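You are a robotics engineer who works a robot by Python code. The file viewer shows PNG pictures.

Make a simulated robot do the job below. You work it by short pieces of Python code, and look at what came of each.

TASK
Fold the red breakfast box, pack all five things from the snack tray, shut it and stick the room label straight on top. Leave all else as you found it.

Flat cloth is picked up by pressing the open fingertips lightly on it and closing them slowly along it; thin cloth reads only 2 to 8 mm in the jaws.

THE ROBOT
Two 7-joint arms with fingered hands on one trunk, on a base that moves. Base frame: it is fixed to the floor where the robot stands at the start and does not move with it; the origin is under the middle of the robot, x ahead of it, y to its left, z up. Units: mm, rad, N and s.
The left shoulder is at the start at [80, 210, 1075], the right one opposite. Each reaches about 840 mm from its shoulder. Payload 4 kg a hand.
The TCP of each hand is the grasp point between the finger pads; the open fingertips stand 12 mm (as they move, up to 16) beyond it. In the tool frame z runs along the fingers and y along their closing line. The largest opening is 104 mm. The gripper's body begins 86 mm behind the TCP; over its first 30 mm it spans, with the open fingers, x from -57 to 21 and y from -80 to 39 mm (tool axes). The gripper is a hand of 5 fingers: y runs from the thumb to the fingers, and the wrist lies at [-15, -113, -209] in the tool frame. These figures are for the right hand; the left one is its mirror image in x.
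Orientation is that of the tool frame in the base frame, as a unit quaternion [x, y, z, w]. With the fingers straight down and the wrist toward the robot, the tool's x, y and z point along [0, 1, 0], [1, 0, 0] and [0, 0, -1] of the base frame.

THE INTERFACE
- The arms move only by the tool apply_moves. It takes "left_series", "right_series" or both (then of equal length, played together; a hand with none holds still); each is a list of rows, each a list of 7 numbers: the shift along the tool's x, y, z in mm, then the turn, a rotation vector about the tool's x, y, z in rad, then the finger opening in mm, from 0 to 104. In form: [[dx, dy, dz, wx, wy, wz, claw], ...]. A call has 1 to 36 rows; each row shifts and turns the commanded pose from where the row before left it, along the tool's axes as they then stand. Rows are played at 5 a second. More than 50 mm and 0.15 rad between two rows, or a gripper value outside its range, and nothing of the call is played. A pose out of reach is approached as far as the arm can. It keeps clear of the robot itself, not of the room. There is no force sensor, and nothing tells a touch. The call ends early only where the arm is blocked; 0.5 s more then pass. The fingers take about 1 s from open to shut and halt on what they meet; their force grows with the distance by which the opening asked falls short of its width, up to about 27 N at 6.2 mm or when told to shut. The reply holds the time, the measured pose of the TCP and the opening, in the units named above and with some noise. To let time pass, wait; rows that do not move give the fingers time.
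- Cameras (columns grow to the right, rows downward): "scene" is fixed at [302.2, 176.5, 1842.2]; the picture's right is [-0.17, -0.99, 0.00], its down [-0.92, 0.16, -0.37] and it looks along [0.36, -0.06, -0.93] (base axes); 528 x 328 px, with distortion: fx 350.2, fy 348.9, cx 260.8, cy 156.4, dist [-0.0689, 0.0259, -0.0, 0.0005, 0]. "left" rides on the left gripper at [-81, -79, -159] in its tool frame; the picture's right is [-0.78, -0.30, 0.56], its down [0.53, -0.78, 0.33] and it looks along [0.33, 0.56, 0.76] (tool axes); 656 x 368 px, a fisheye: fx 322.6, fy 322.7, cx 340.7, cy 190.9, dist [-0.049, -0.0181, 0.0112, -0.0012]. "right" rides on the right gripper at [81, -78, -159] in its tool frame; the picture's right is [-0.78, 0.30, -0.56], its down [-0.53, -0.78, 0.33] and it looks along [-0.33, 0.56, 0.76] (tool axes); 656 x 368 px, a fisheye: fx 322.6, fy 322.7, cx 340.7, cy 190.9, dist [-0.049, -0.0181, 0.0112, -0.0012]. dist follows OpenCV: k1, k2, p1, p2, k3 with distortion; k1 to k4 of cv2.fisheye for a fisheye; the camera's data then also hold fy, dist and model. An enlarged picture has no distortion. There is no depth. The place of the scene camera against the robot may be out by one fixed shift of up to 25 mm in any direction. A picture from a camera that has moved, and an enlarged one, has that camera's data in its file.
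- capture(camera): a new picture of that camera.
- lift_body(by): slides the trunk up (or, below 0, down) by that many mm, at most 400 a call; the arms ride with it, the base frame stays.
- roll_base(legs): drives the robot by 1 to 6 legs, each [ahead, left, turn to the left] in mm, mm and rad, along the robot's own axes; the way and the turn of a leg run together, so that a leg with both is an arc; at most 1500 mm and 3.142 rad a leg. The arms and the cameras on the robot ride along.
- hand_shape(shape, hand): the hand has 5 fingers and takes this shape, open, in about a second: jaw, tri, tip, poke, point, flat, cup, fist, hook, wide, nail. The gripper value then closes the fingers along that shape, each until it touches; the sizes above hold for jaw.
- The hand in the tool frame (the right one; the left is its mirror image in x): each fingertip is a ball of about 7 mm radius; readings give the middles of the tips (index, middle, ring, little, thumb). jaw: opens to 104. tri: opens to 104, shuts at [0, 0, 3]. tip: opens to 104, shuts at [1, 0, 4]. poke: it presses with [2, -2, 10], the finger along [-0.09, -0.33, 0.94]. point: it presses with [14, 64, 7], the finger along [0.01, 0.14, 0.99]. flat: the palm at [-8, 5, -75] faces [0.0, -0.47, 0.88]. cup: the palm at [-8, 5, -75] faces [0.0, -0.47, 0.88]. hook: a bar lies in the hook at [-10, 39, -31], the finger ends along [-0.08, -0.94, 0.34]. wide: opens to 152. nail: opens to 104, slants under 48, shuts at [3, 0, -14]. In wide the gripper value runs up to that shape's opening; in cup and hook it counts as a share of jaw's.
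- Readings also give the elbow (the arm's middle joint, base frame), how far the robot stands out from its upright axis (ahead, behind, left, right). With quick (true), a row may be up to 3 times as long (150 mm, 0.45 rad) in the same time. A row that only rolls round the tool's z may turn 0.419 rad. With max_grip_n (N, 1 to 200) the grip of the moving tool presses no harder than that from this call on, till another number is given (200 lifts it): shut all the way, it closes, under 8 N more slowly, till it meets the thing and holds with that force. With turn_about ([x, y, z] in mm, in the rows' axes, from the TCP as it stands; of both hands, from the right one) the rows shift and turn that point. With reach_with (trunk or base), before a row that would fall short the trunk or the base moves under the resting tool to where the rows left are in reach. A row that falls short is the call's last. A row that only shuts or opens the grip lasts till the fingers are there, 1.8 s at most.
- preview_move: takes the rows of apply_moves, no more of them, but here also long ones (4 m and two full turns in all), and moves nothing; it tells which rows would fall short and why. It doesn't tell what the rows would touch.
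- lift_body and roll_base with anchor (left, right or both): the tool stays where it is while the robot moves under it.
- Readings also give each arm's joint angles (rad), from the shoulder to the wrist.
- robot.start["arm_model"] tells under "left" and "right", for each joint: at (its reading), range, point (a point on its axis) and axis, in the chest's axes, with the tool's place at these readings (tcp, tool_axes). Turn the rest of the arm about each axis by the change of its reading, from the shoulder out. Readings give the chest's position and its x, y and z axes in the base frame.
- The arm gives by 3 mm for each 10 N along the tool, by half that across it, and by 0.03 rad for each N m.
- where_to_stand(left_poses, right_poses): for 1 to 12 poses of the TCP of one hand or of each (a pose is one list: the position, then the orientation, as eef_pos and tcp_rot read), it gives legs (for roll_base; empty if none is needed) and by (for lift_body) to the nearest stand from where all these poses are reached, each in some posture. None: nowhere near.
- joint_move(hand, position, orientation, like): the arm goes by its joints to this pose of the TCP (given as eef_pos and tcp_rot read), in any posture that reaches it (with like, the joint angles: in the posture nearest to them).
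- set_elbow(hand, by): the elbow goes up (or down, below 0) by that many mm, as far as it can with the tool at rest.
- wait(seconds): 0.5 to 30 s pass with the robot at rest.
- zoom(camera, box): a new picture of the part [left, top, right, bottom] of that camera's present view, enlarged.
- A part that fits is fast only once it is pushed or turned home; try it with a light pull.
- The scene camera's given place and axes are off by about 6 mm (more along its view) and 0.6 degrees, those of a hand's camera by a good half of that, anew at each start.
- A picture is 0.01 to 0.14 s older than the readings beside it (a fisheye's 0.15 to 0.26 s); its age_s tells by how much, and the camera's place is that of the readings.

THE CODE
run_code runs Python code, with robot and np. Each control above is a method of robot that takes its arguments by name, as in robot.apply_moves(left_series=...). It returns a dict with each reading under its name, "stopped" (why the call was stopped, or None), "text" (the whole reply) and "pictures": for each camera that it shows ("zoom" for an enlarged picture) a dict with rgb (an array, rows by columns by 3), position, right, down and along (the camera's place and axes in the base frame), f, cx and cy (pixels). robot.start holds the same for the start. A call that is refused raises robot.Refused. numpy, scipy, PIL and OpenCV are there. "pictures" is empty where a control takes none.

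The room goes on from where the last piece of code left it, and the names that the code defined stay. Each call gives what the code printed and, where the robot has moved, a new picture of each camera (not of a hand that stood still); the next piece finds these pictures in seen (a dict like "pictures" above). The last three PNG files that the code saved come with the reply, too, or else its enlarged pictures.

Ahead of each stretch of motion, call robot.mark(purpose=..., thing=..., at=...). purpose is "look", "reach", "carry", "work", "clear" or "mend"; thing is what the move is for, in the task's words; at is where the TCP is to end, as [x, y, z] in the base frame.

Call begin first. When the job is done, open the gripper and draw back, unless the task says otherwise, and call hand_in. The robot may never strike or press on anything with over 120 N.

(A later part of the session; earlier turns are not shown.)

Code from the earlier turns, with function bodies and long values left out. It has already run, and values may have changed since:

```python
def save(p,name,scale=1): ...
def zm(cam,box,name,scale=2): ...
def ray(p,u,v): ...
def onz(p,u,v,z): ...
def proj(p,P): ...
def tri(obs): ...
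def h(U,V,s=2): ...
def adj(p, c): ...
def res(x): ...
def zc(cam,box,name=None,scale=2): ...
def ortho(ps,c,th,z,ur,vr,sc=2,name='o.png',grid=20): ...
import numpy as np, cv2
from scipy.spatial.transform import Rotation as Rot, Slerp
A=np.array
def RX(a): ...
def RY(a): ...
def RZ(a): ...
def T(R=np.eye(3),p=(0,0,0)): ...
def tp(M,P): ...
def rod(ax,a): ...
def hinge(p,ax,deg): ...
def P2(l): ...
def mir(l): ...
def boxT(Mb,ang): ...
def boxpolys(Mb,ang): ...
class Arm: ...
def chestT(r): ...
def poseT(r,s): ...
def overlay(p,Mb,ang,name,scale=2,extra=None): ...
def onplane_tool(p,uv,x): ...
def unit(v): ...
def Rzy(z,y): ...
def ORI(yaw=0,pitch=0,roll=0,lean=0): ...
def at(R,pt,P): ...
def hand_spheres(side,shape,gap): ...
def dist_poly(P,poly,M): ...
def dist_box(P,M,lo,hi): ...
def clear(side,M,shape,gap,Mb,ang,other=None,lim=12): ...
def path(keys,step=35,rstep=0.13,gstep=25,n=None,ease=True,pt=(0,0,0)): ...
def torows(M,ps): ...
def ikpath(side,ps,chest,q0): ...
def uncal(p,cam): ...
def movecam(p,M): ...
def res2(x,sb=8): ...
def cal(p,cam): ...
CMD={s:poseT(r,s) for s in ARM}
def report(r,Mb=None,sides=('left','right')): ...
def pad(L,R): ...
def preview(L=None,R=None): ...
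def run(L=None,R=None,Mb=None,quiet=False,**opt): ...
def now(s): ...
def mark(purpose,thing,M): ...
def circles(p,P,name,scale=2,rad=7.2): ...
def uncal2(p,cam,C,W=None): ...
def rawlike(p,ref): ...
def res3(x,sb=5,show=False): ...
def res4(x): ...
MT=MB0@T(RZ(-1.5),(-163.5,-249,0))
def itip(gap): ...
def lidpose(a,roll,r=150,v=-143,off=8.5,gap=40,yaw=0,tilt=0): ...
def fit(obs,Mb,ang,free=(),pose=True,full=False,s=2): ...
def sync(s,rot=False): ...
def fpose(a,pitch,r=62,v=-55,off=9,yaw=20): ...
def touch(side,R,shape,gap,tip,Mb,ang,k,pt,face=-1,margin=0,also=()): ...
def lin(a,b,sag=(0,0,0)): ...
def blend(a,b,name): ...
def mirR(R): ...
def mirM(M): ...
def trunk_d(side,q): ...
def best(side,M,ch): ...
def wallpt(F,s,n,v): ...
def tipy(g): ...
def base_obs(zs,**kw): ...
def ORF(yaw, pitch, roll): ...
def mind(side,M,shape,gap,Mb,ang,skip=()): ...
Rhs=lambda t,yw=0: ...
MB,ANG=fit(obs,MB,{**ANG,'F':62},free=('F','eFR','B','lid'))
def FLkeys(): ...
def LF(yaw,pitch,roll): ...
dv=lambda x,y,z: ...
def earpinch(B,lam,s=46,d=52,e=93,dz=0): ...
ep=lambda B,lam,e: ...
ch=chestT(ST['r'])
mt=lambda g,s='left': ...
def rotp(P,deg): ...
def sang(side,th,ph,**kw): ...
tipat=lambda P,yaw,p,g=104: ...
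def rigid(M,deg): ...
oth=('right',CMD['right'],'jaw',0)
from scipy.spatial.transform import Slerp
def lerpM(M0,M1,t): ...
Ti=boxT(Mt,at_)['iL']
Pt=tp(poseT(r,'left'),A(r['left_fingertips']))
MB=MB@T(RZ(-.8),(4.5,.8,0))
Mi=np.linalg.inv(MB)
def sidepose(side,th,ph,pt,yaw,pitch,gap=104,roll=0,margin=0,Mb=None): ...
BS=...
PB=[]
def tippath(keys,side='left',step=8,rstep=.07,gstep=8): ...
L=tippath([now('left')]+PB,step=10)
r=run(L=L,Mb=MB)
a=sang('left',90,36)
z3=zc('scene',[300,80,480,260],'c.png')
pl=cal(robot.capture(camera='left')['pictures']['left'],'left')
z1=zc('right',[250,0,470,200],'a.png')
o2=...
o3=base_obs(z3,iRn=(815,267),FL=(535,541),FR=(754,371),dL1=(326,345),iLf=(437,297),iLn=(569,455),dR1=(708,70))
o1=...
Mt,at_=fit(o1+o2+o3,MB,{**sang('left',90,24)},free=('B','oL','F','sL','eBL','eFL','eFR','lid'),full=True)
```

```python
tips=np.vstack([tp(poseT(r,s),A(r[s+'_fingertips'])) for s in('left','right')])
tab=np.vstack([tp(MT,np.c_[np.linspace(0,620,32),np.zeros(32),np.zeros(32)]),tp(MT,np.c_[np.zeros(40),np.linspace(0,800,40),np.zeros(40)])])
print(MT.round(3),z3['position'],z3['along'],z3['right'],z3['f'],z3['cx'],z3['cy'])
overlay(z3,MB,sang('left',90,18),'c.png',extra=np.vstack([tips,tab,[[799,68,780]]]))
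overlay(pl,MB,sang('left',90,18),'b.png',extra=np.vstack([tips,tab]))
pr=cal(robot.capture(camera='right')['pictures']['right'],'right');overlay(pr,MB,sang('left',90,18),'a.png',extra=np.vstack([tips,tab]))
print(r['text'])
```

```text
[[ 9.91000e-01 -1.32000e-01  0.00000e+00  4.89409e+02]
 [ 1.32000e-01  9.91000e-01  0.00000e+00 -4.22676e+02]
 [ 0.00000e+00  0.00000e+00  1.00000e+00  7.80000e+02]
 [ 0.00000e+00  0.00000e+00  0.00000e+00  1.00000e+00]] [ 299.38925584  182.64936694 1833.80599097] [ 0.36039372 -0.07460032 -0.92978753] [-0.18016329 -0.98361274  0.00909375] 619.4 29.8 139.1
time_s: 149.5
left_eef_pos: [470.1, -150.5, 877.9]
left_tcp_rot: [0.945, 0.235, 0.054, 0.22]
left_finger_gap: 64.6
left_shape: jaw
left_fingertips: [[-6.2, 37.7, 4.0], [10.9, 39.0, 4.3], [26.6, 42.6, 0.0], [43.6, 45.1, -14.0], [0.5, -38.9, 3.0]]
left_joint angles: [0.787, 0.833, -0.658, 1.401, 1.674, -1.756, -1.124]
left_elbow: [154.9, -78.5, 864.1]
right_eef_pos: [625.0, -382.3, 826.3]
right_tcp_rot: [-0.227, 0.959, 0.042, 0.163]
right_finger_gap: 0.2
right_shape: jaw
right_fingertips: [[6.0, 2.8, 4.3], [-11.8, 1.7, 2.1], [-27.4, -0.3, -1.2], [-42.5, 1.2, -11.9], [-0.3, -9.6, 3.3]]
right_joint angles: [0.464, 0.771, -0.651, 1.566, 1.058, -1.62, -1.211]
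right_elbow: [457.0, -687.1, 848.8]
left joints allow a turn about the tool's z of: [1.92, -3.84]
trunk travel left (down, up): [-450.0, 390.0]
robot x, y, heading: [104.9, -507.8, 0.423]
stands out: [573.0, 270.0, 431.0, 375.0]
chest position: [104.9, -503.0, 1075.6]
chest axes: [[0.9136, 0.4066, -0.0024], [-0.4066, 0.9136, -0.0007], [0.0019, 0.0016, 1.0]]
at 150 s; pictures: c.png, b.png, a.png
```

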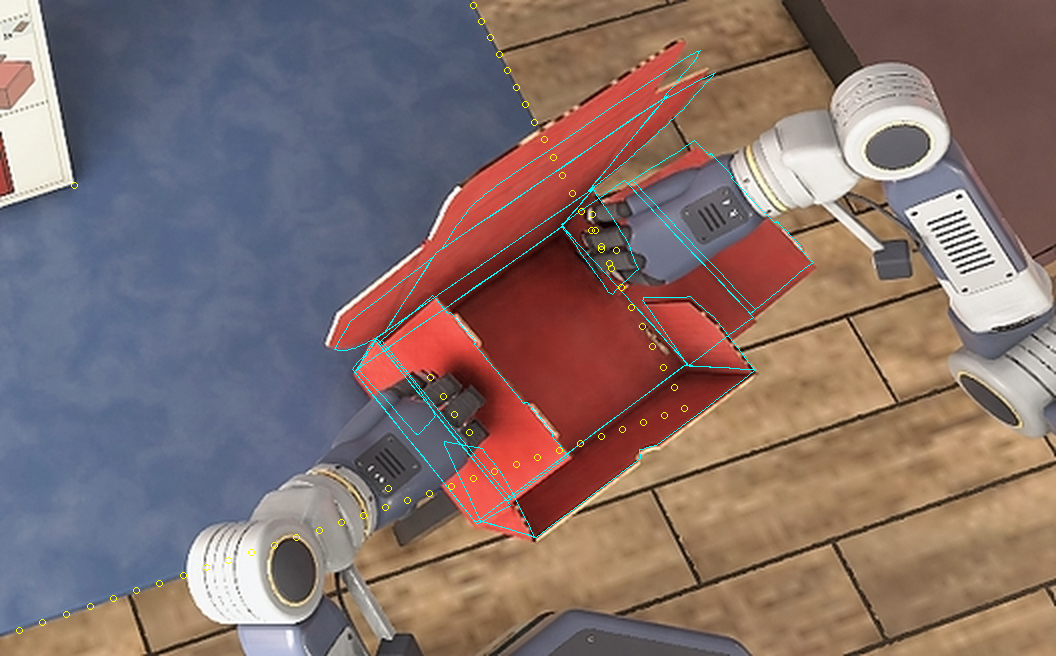

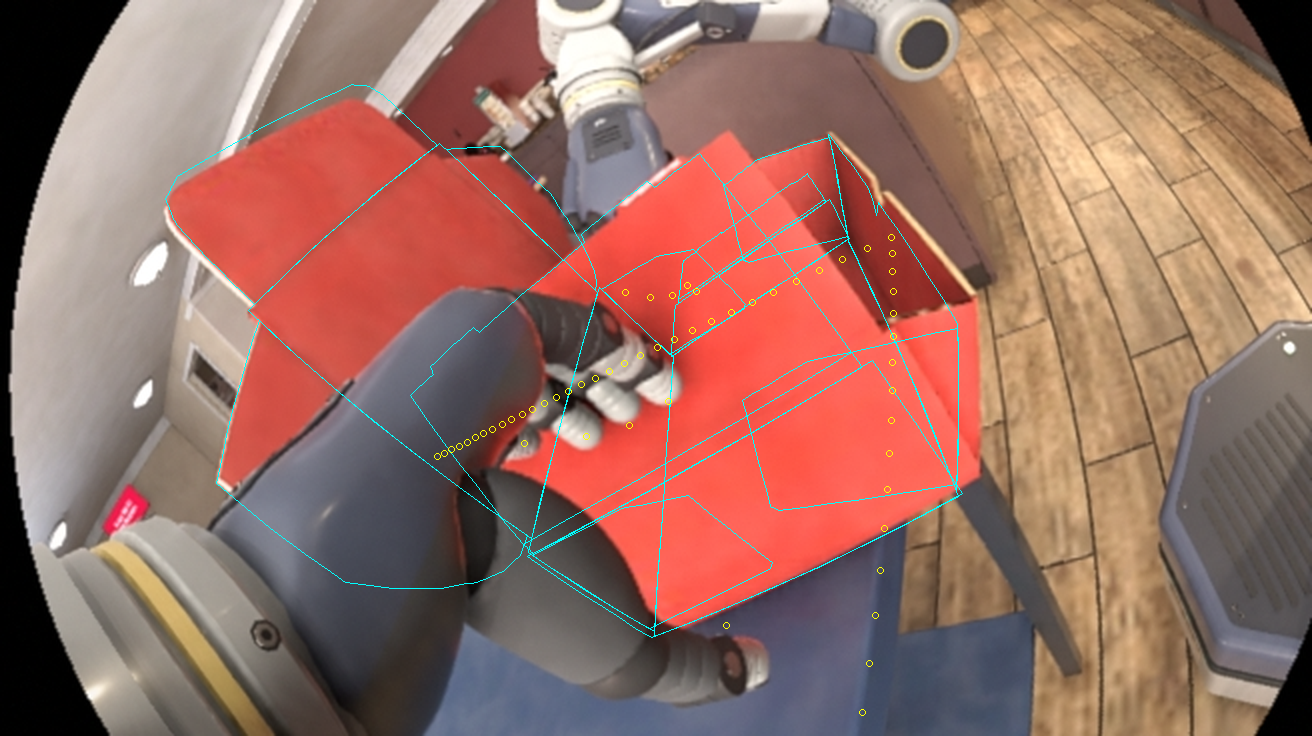

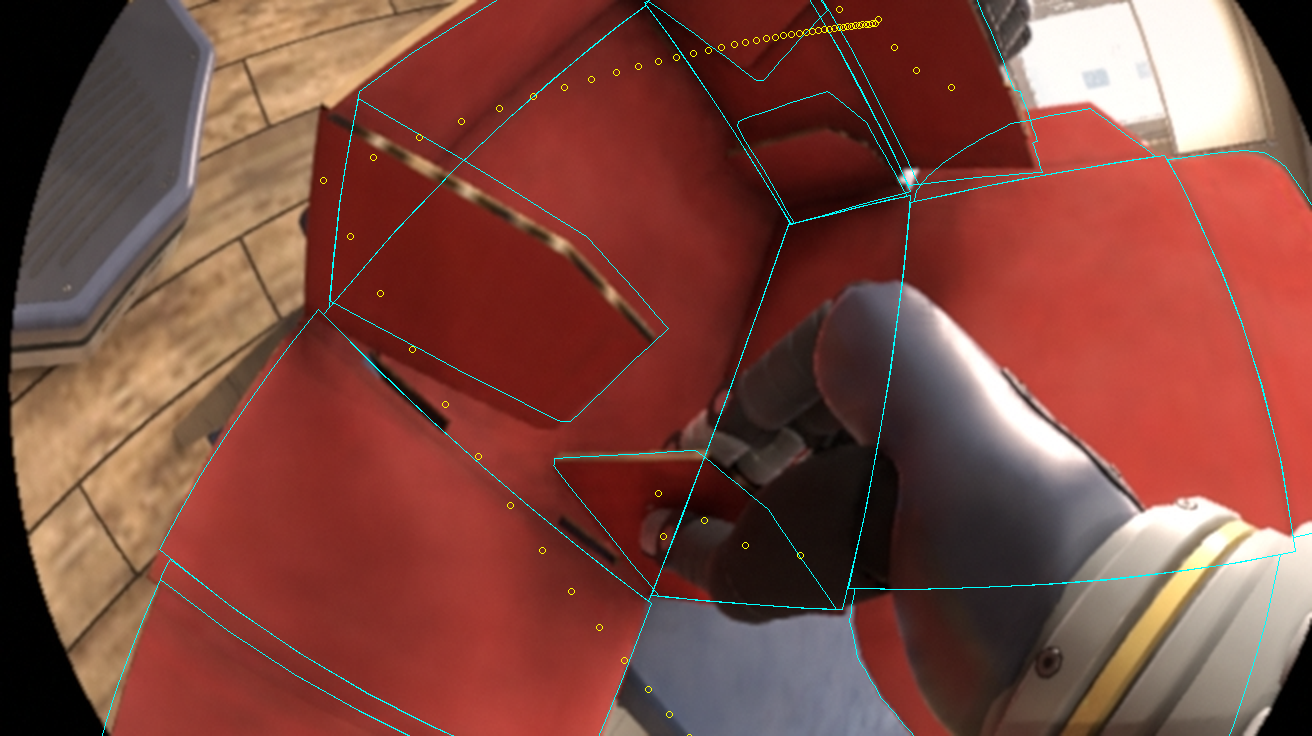

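```python
z1=zc('right',[130,30,380,320],'a.png')
z2=zc('left',[310,50,520,330],'b.png')
z3=zc('scene',[340,130,460,240],'c.png')
```

```text
at 150 s; pictures: a.png, b.png, c.png
```

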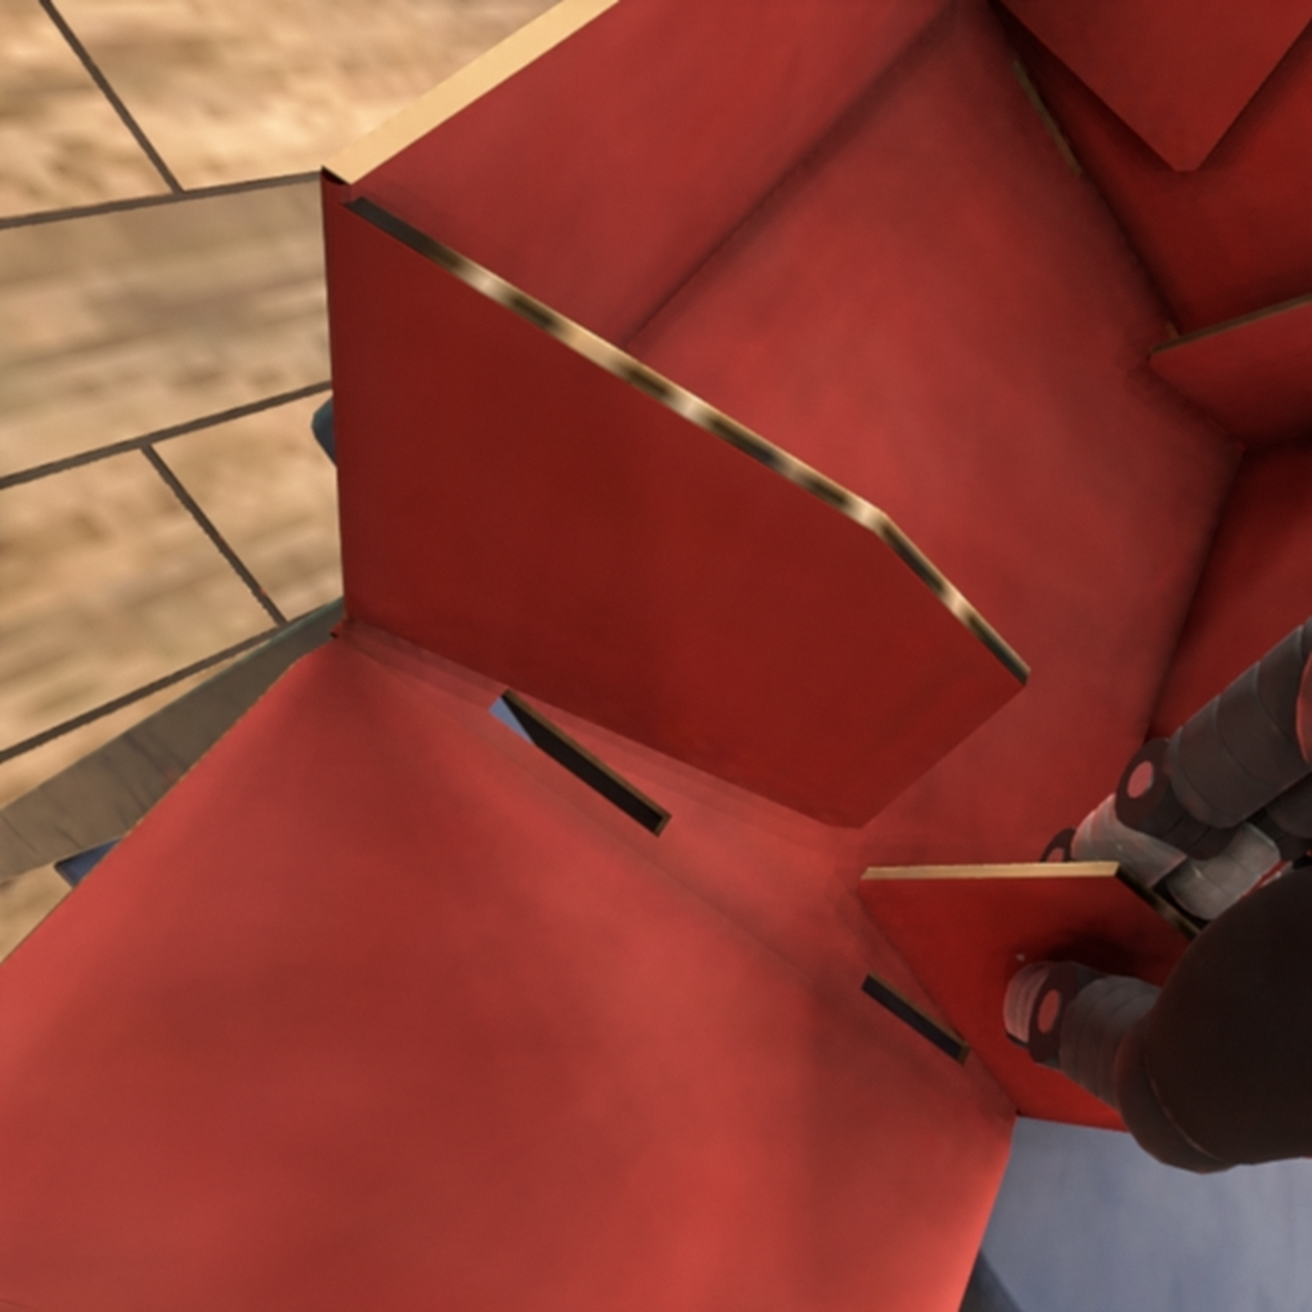

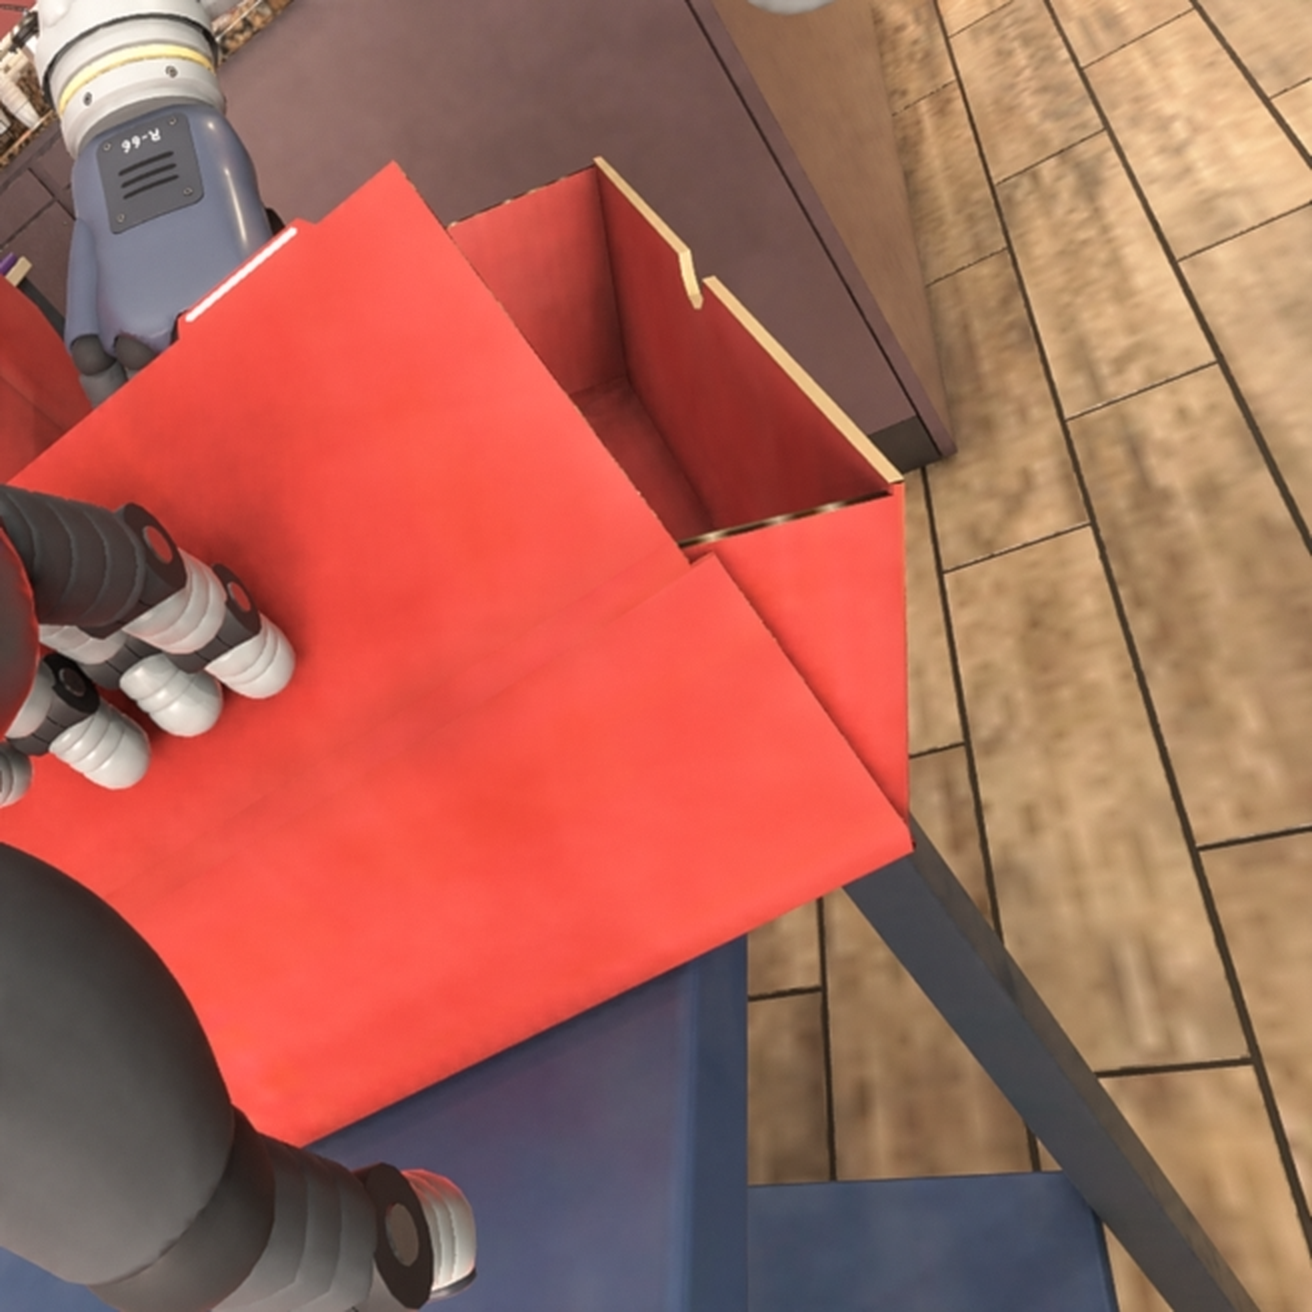

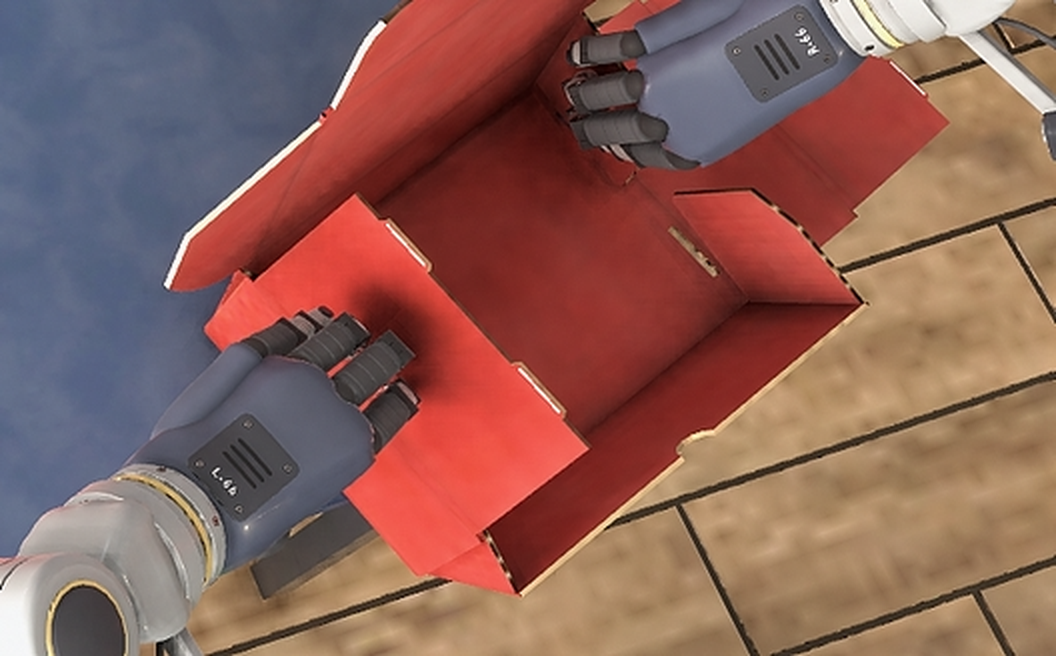

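```python
o1=base_obs(z1,sRn=(580,763),sRf=(915,1019),FR=(335,176),eFR1=(1027,677),eFR2=(880,516),eBL0=(1153,353),eFL0=(1182,171))+[(z1,'base',(-79.6,121,3),(975,-2))][:0]+[(z1,'base',(79.6,121,3),(1243,449)),(z1,'base',(81.5,-124,3),(1016,1117))]
o2=base_obs(z2,FL=(897,482),FR=(598,160),nL=(711,279),nR=(685,252))+[(z2,'iL',(-76.2,292.7,0),(394,161)),(z2,'oL',(-83,207.2,0),(714,553)),(z2,'base',(-83,126.5,0),(914,851))]
o3=base_obs(z3,iRn=(948,122),FL=(521,595),FR=(866,302),sRn=(695,252),nL=(682,459),nR=(715,432),oRn=(858,213))+[(z3,'iL',(76.2,292.7,1.5),(356,194)),(z3,'iL',(-76.2,292.7,1.5),(589,447)),(z3,'base',(-79.6,-121,3),(747,302)),(z3,'base',(79.6,-121,3),(533,86))]
Mt,at_=fit(o1+o2+o3,MB,{**sang('left',90,18),'eBL':120},free=('B','oL','F','sL','eBL','eFL','eFR'),full=True)
overlay(z2,Mt,at_,'b.png');overlay(z3,Mt,at_,'c.png');overlay(z1,Mt,at_,'a.png')
```

```text
fit [-8.4 -4.   2.1] {'B': np.float64(82.3), 'oL': np.float64(92.4), 'F': np.float64(67.1), 'sL': np.float64(13.9), 'eBL': np.float64(121.8), 'eFL': np.float64(96.8), 'eFR': np.float64(96.6)} [-0.1 -0.1  0. ] res [0.2, -0.3, -0.3, -0.6, -0.7, -1.0, -1.0, -0.5, -1.4, 0.0, -0.0, -0.0, 0.7, 0.6, -1.2, 0.2, -0.8, -0.1, 0.6, -0.5, -0.8, -3.4, -0.8, -2.0, 0.2, -1.2, 0.9, -1.4, 1.0, -0.1, 2.0, -1.9, 0.4, -0.8, -2.2, -0.9, -1.2, 0.4, -2.0, -2.0, -0.6, -1.7, -3.2, 0.1, -1.7, 1.0, -0.4, -1.7, -0.2, 0.1, -2.4, -2.3, 0.7, -2.9]
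at 150 s; pictures: b.png, c.png, a.png
```

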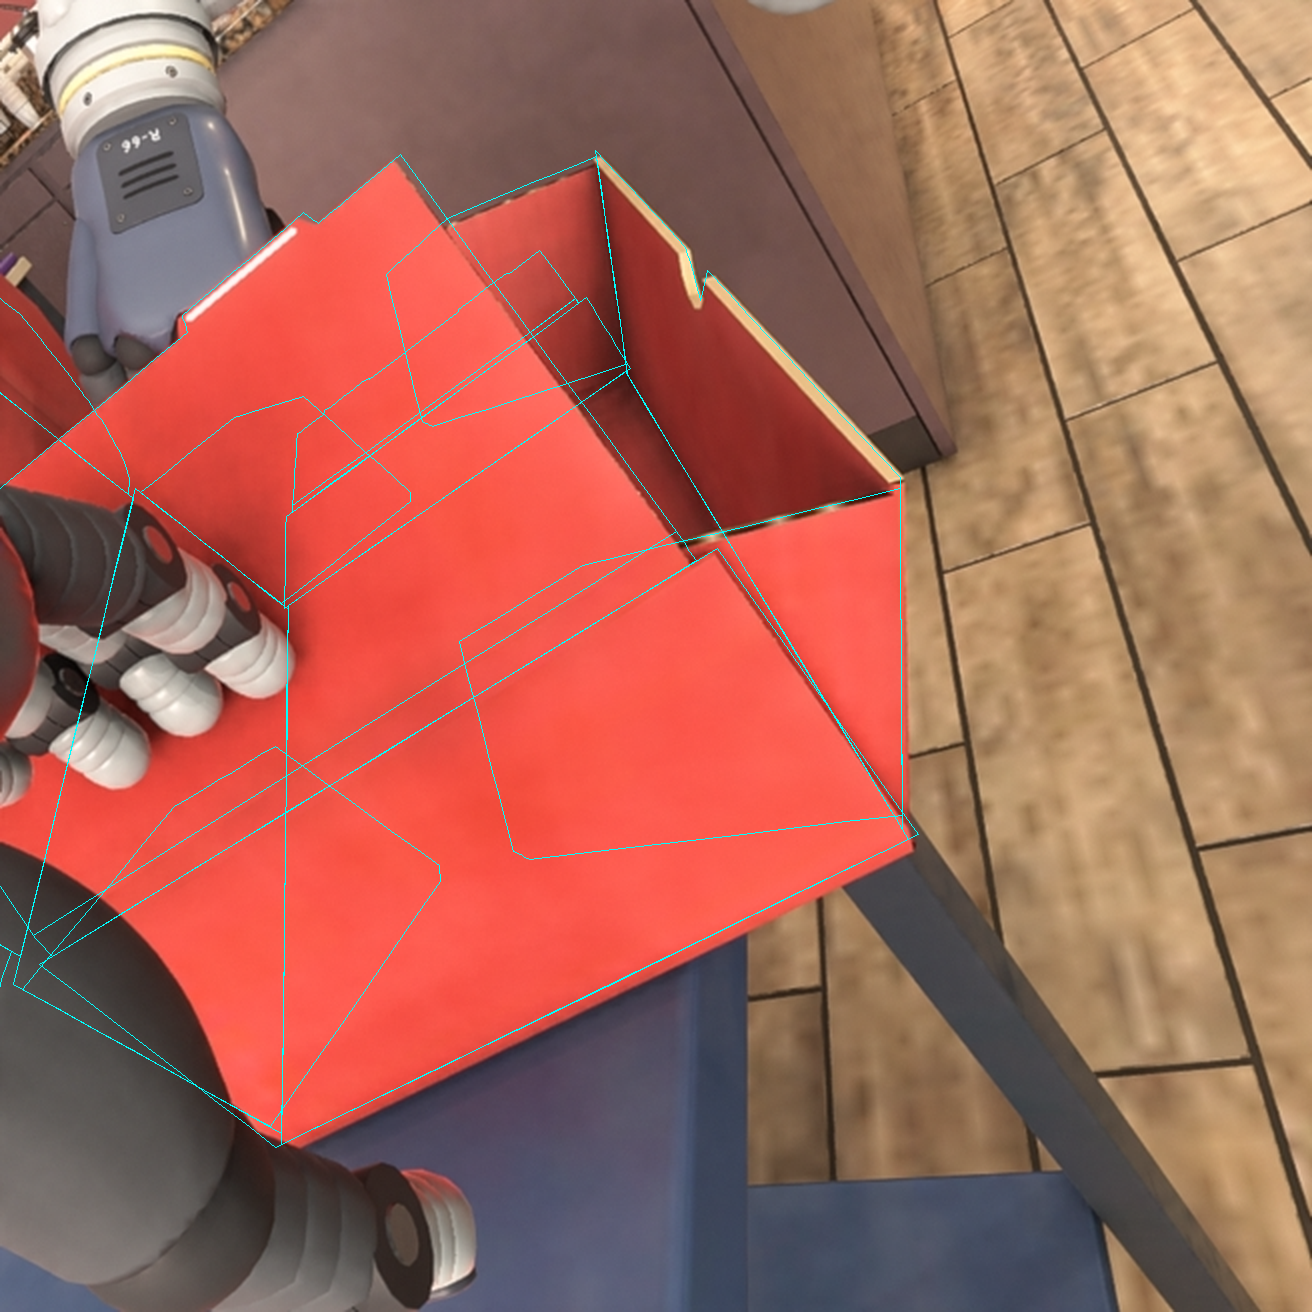

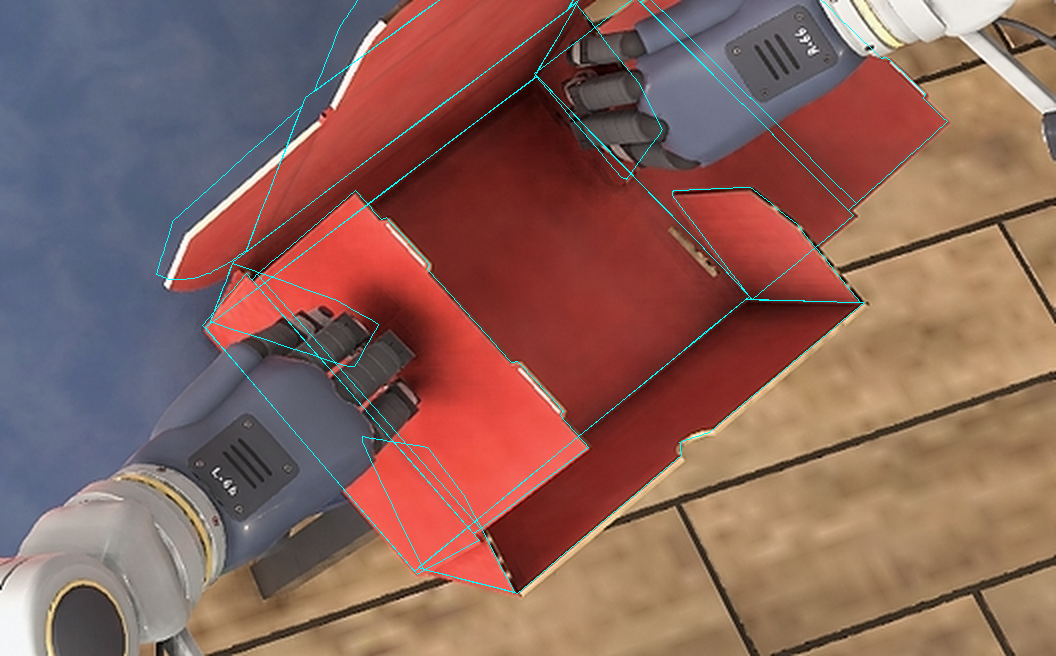

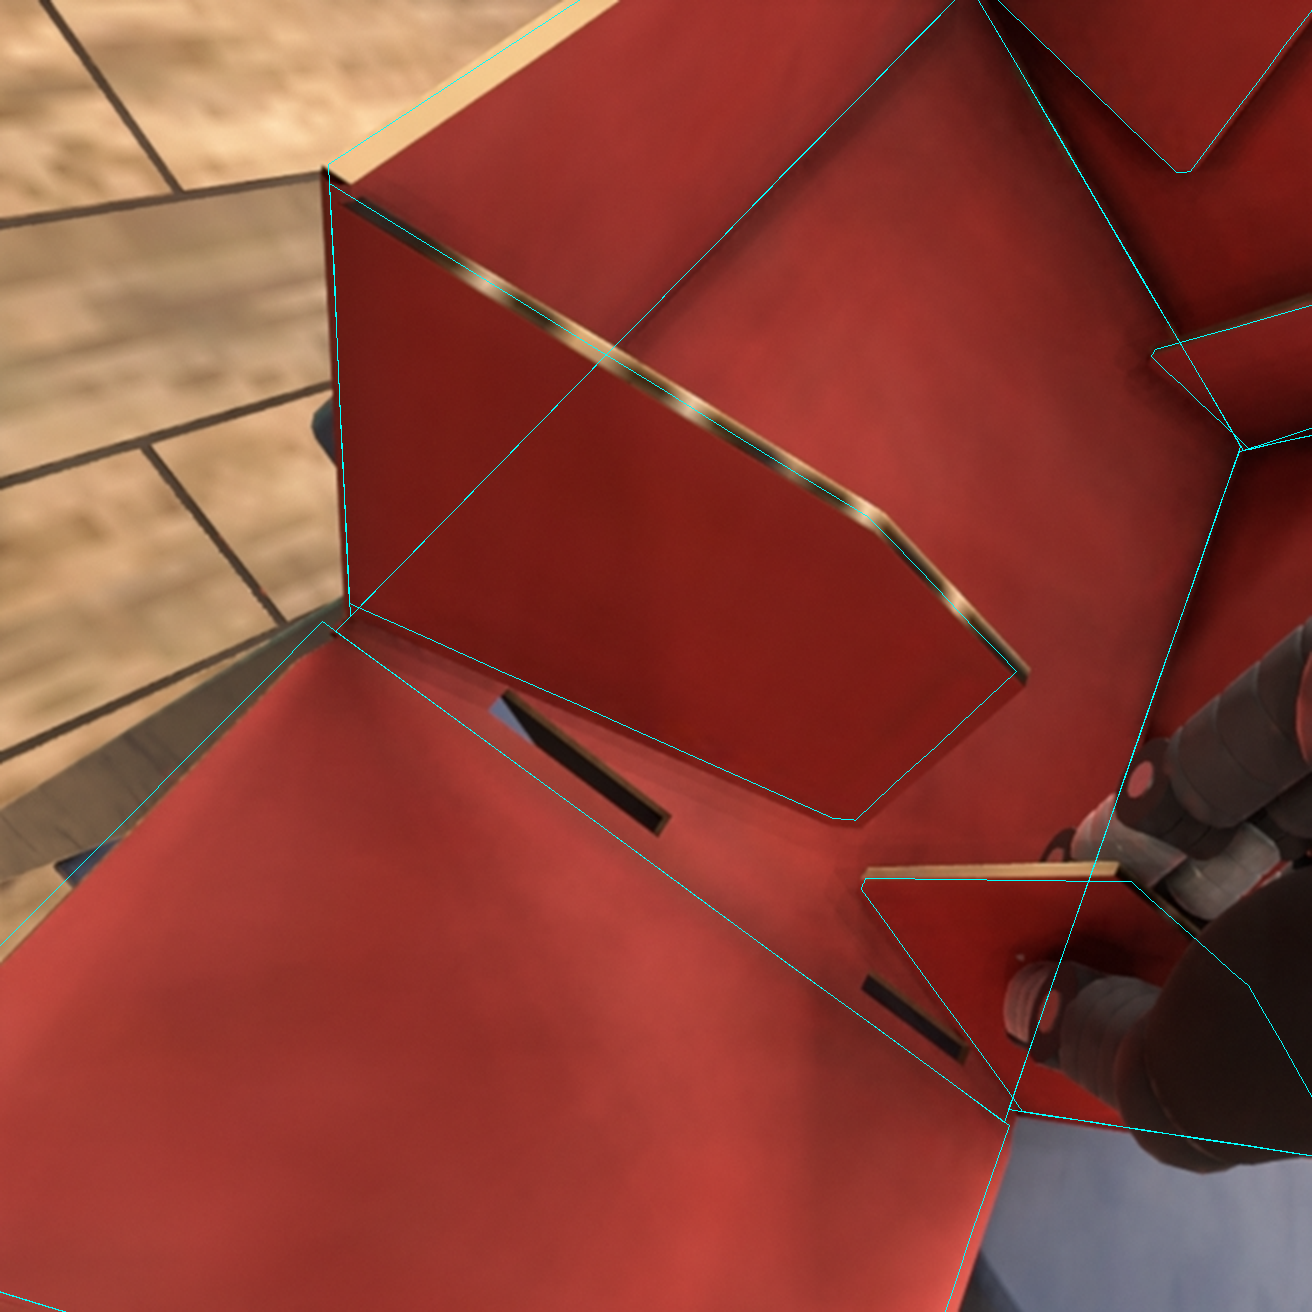

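```python
def flatM(M): return T(RZ(np.degrees(np.arctan2(M[1,0],M[0,0]))),(M[0,3],M[1,3],780))
MB=flatM(Mt);Mi=np.linalg.inv(MB);ANG.update(B=85,F=67,eFL=96,eBL=95,eFR=96.6)
Ti=boxT(MB,sang('left',92.4,23))['iL'];print(tp(np.linalg.inv(Ti),tp(CMD['left'],mt(82))).round(1),tp(Mi@CMD['left'],mt(82)).round(1))
BS=[(91.5,40,(11,241),-88,26),(91,56,(14,243),-89,26),(92,66,(19,256),-89,25),(92,74,(24,268),-89,24),(87,84,(24,268),-89,22)]
PB=[];g=82
for th,ph,pt,yaw,p in BS:
    M=sidepose('left',th,ph,pt,yaw,p,g);PB.append((M,g));print(th,ph,touch.part,tp(Mi@M,mt(g)).round(0),tp(Mi@M,(0,-7-g/2,3)).round(0),best('left',M,ch),clear('left',M,'jaw',g,MB,sang('left',th,ph),other=oth,lim=20))
```

```text
[ 10.7 237.3  -8.4] [ 10.7 119.4 114.9]
91.5 40 mtip [ 11. 109. 115.] [ -3. 196.  74.] 0.55 [('sL', 'mtip', 20.0), ('iL', 'mtip', -0.2)]
91 56 mtip [ 14. 101. 112.] [  1. 188.  71.] 0.55 [('iL', 'mtip', -0.2)]
92 66 mtip [ 19.  83. 112.] [  6. 170.  72.] 0.58 [('iL', 'mtip', -0.2)]
92 74 mtip [ 24.  68. 109.] [ 11. 156.  71.] 0.60 [('iL', 'mtip', -0.2)]
87 84 mtip [ 24.  73. 105.] [ 11. 163.  70.] 0.60 [('iL', 'mtip', -0.2)]
at 150 s; pictures: none, as the robot has not moved
```

```python
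L=tippath([now('left')]+PB[:3],step=6)
r=run(L=L,Mb=MB)
a=sang('left',92,66)
z1=zc('right',[280,0,500,160],'a.png');overlay(z1,MB,a,'a.png')
z2=zc('left',[290,50,520,330],'b.png');overlay(z2,MB,a,'b.png')
z3=zc('scene',[330,120,460,240],'c.png');overlay(z3,MB,a,'c.png')
```

```text
left tcp [  7.3 126.8  95.6] err [ 0.1 -1.1  0.2] [-0.005 -0.    -0.003] gap 79.6 q [ 0.7   0.85 -0.67  1.4   1.64 -1.7  -1.1 ]
    tips tool [[-5.8, 48.4, 4.1], [11.2, 48.5, 4.0], [27.6, 47.9, 0.1], [42.8, 47.7, -13.4], [0.1, -48.8, 2.6]] 
    tips [[2.2, 81.2, 112.6], [19.2, 81.4, 112.7], [35.5, 83.9, 116.0], [50.6, 90.1, 128.1], [6.8, 169.8, 72.4]]
t 152.5 stopped None chest [104.8, -503.3, 1075.6]
at 153 s; pictures: scene, left, a.png, b.png, c.png
```

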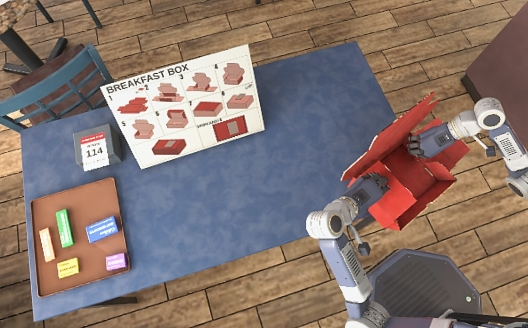

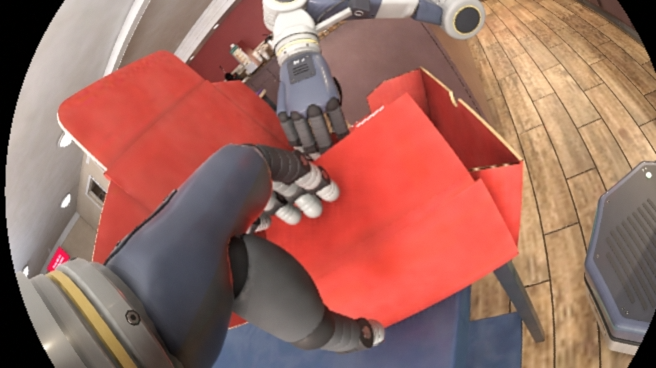

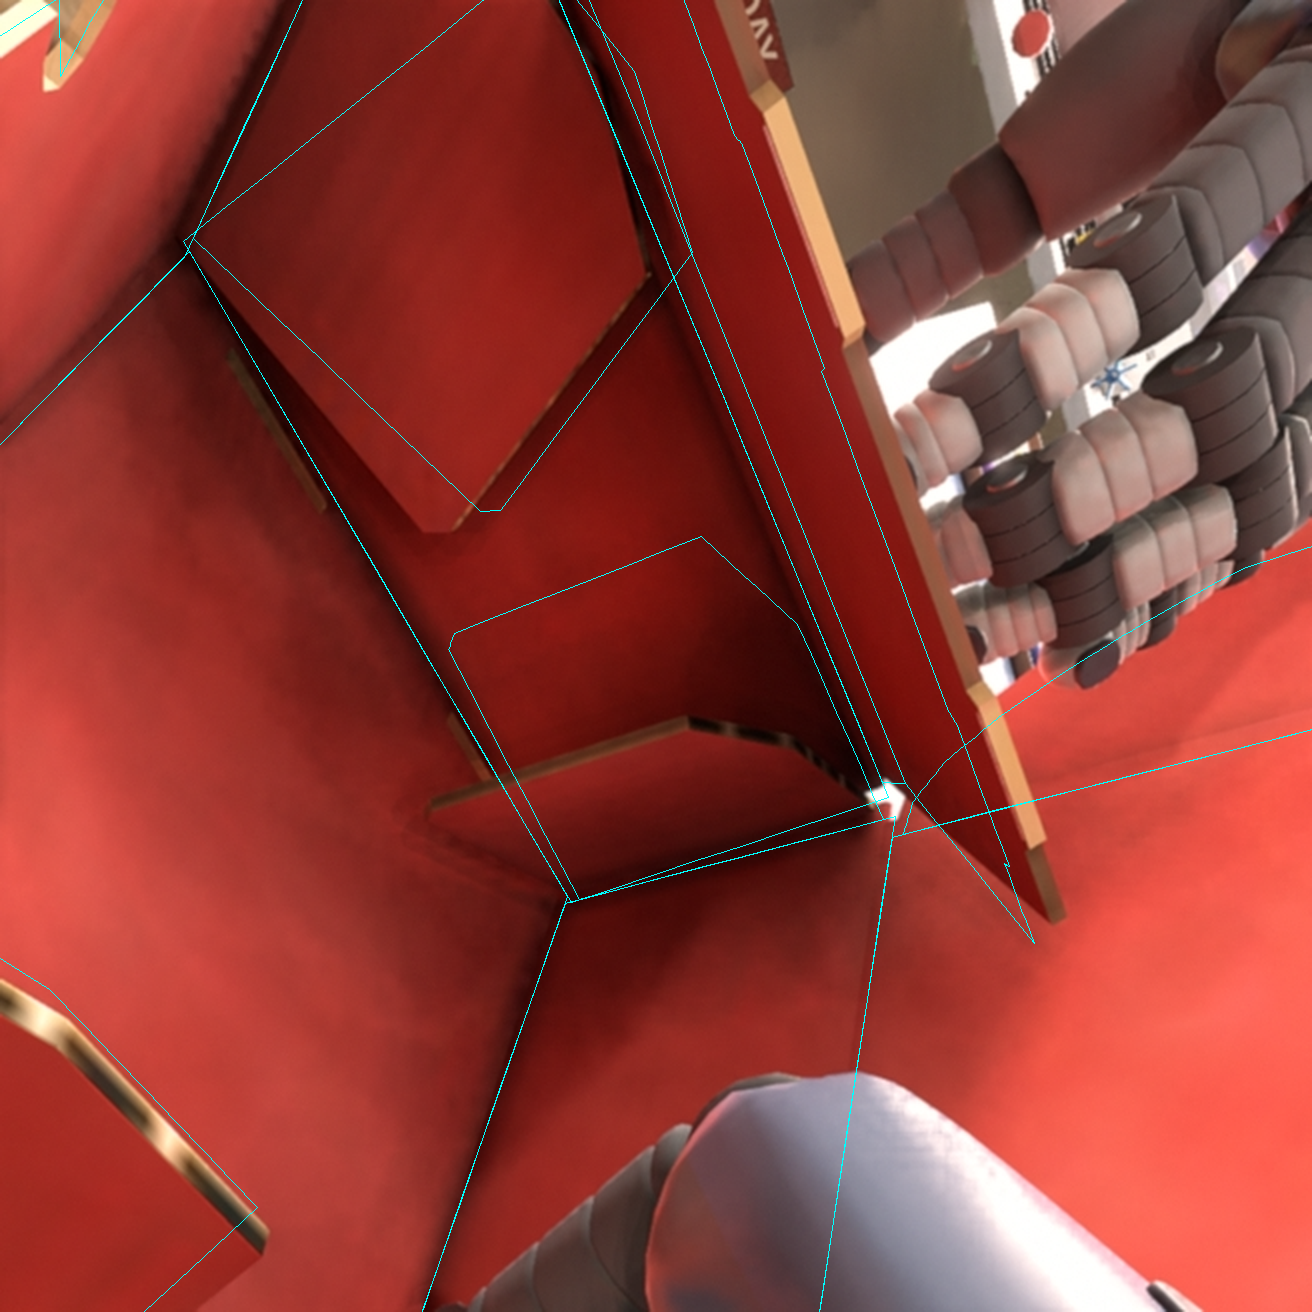

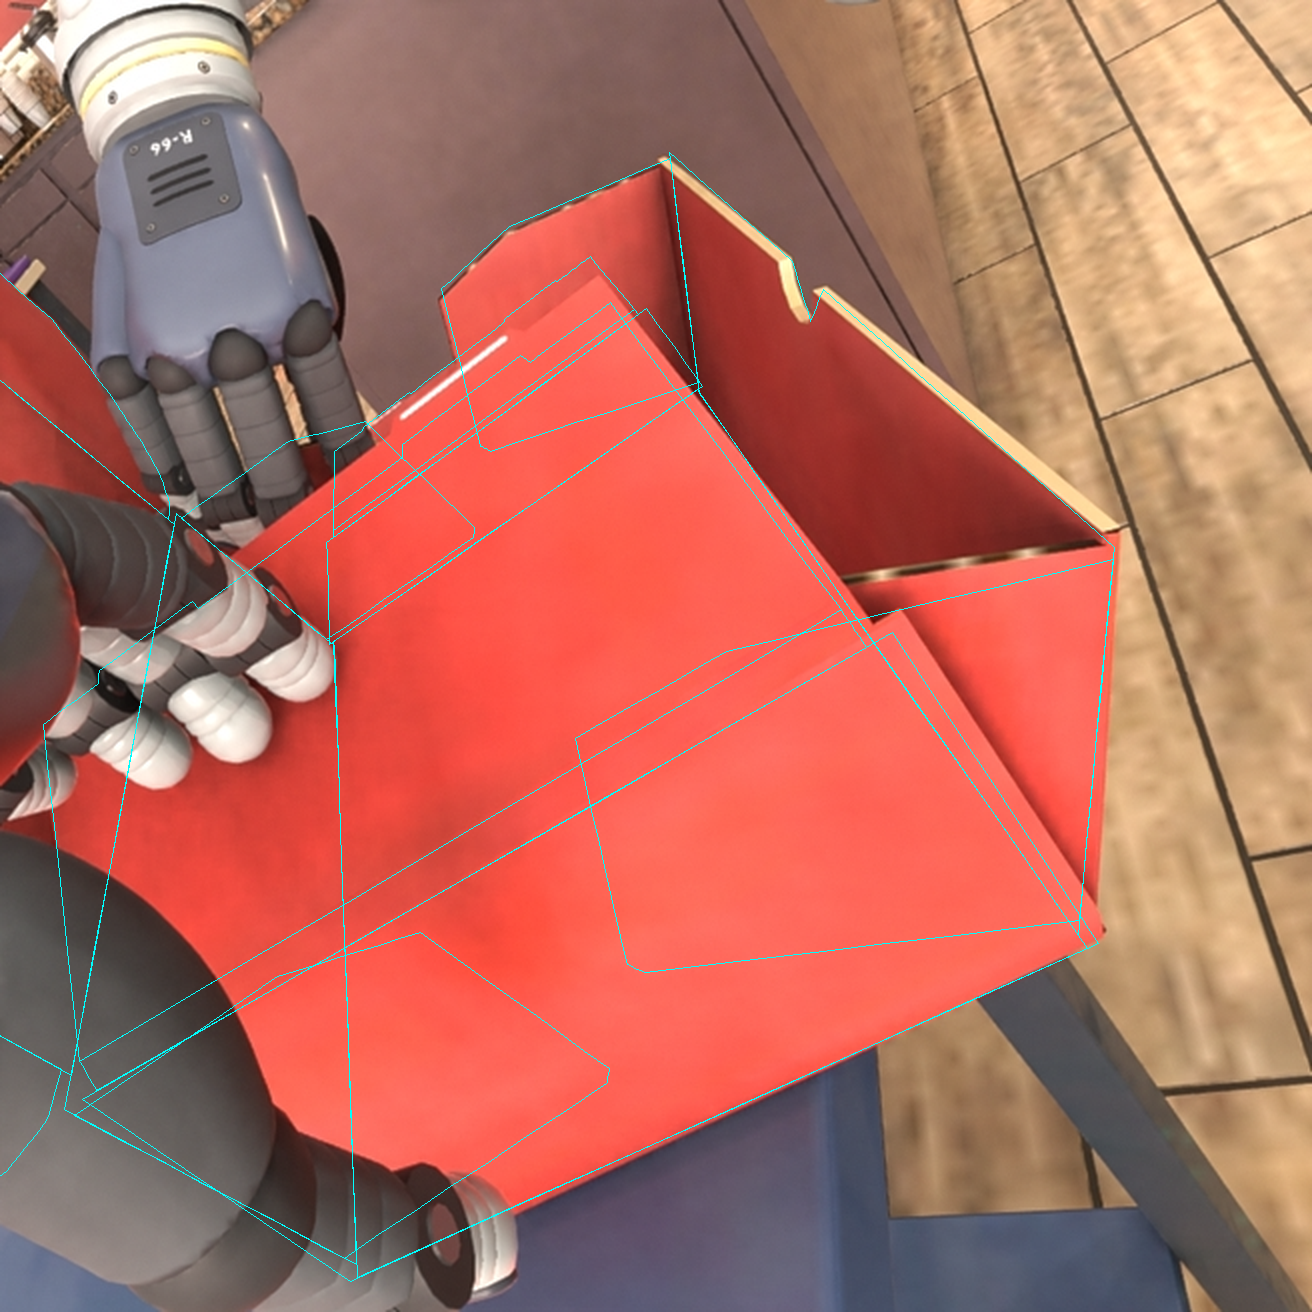

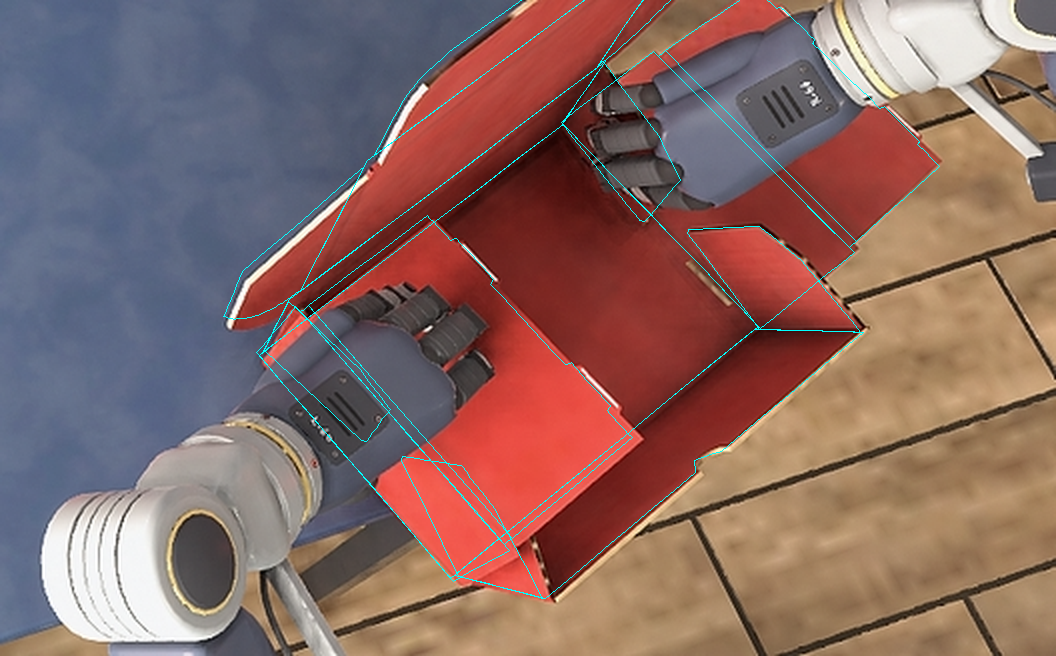

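```python
MB=MB@T(RZ(.5),(-1.5,-1,0));Mi=np.linalg.inv(MB)
BS=[(92.5,68,(25,267),-89,24),(83,80,(25,266),-89,22)]
PB=[(sidepose('left',th,ph,pt,yaw,p,82),82) for th,ph,pt,yaw,p in BS]
for M,g in PB: print(tp(Mi@M,mt(g)).round(0))
L=tippath([now('left')]+PB,step=5)
r=run(L=L,Mb=MB)
a=sang('left',84,79)
z1=zc('right',[280,0,500,160],'a.png');overlay(z1,MB,a,'a.png')
z2=zc('left',[290,50,520,330],'b.png');overlay(z2,MB,a,'b.png')
z3=zc('scene',[330,120,460,240],'c.png');overlay(z3,MB,a,'c.png')
```

```text
[ 25.  71. 114.]
[ 25.  84. 111.]
left tcp [ 14.1 126.5  98.8] err [ 0.9 -3.7  1.8] [-0.001  0.    -0.006] gap 80.3 q [ 0.68  0.88 -0.68  1.4   1.61 -1.7  -1.06]
    tips tool [[-5.8, 48.4, 4.1], [11.3, 48.9, 4.2], [27.6, 47.9, 0.1], [42.8, 47.7, -13.4], [0.1, -48.8, 2.6]] 
    tips [[8.8, 80.1, 113.2], [26.0, 79.8, 113.3], [42.2, 82.4, 116.7], [57.4, 87.9, 129.1], [13.7, 170.8, 78.1]]
t 154.2 stopped None chest [106.4, -504.8, 1075.2]
at 154 s; pictures: scene, left, a.png, b.png, c.png
```

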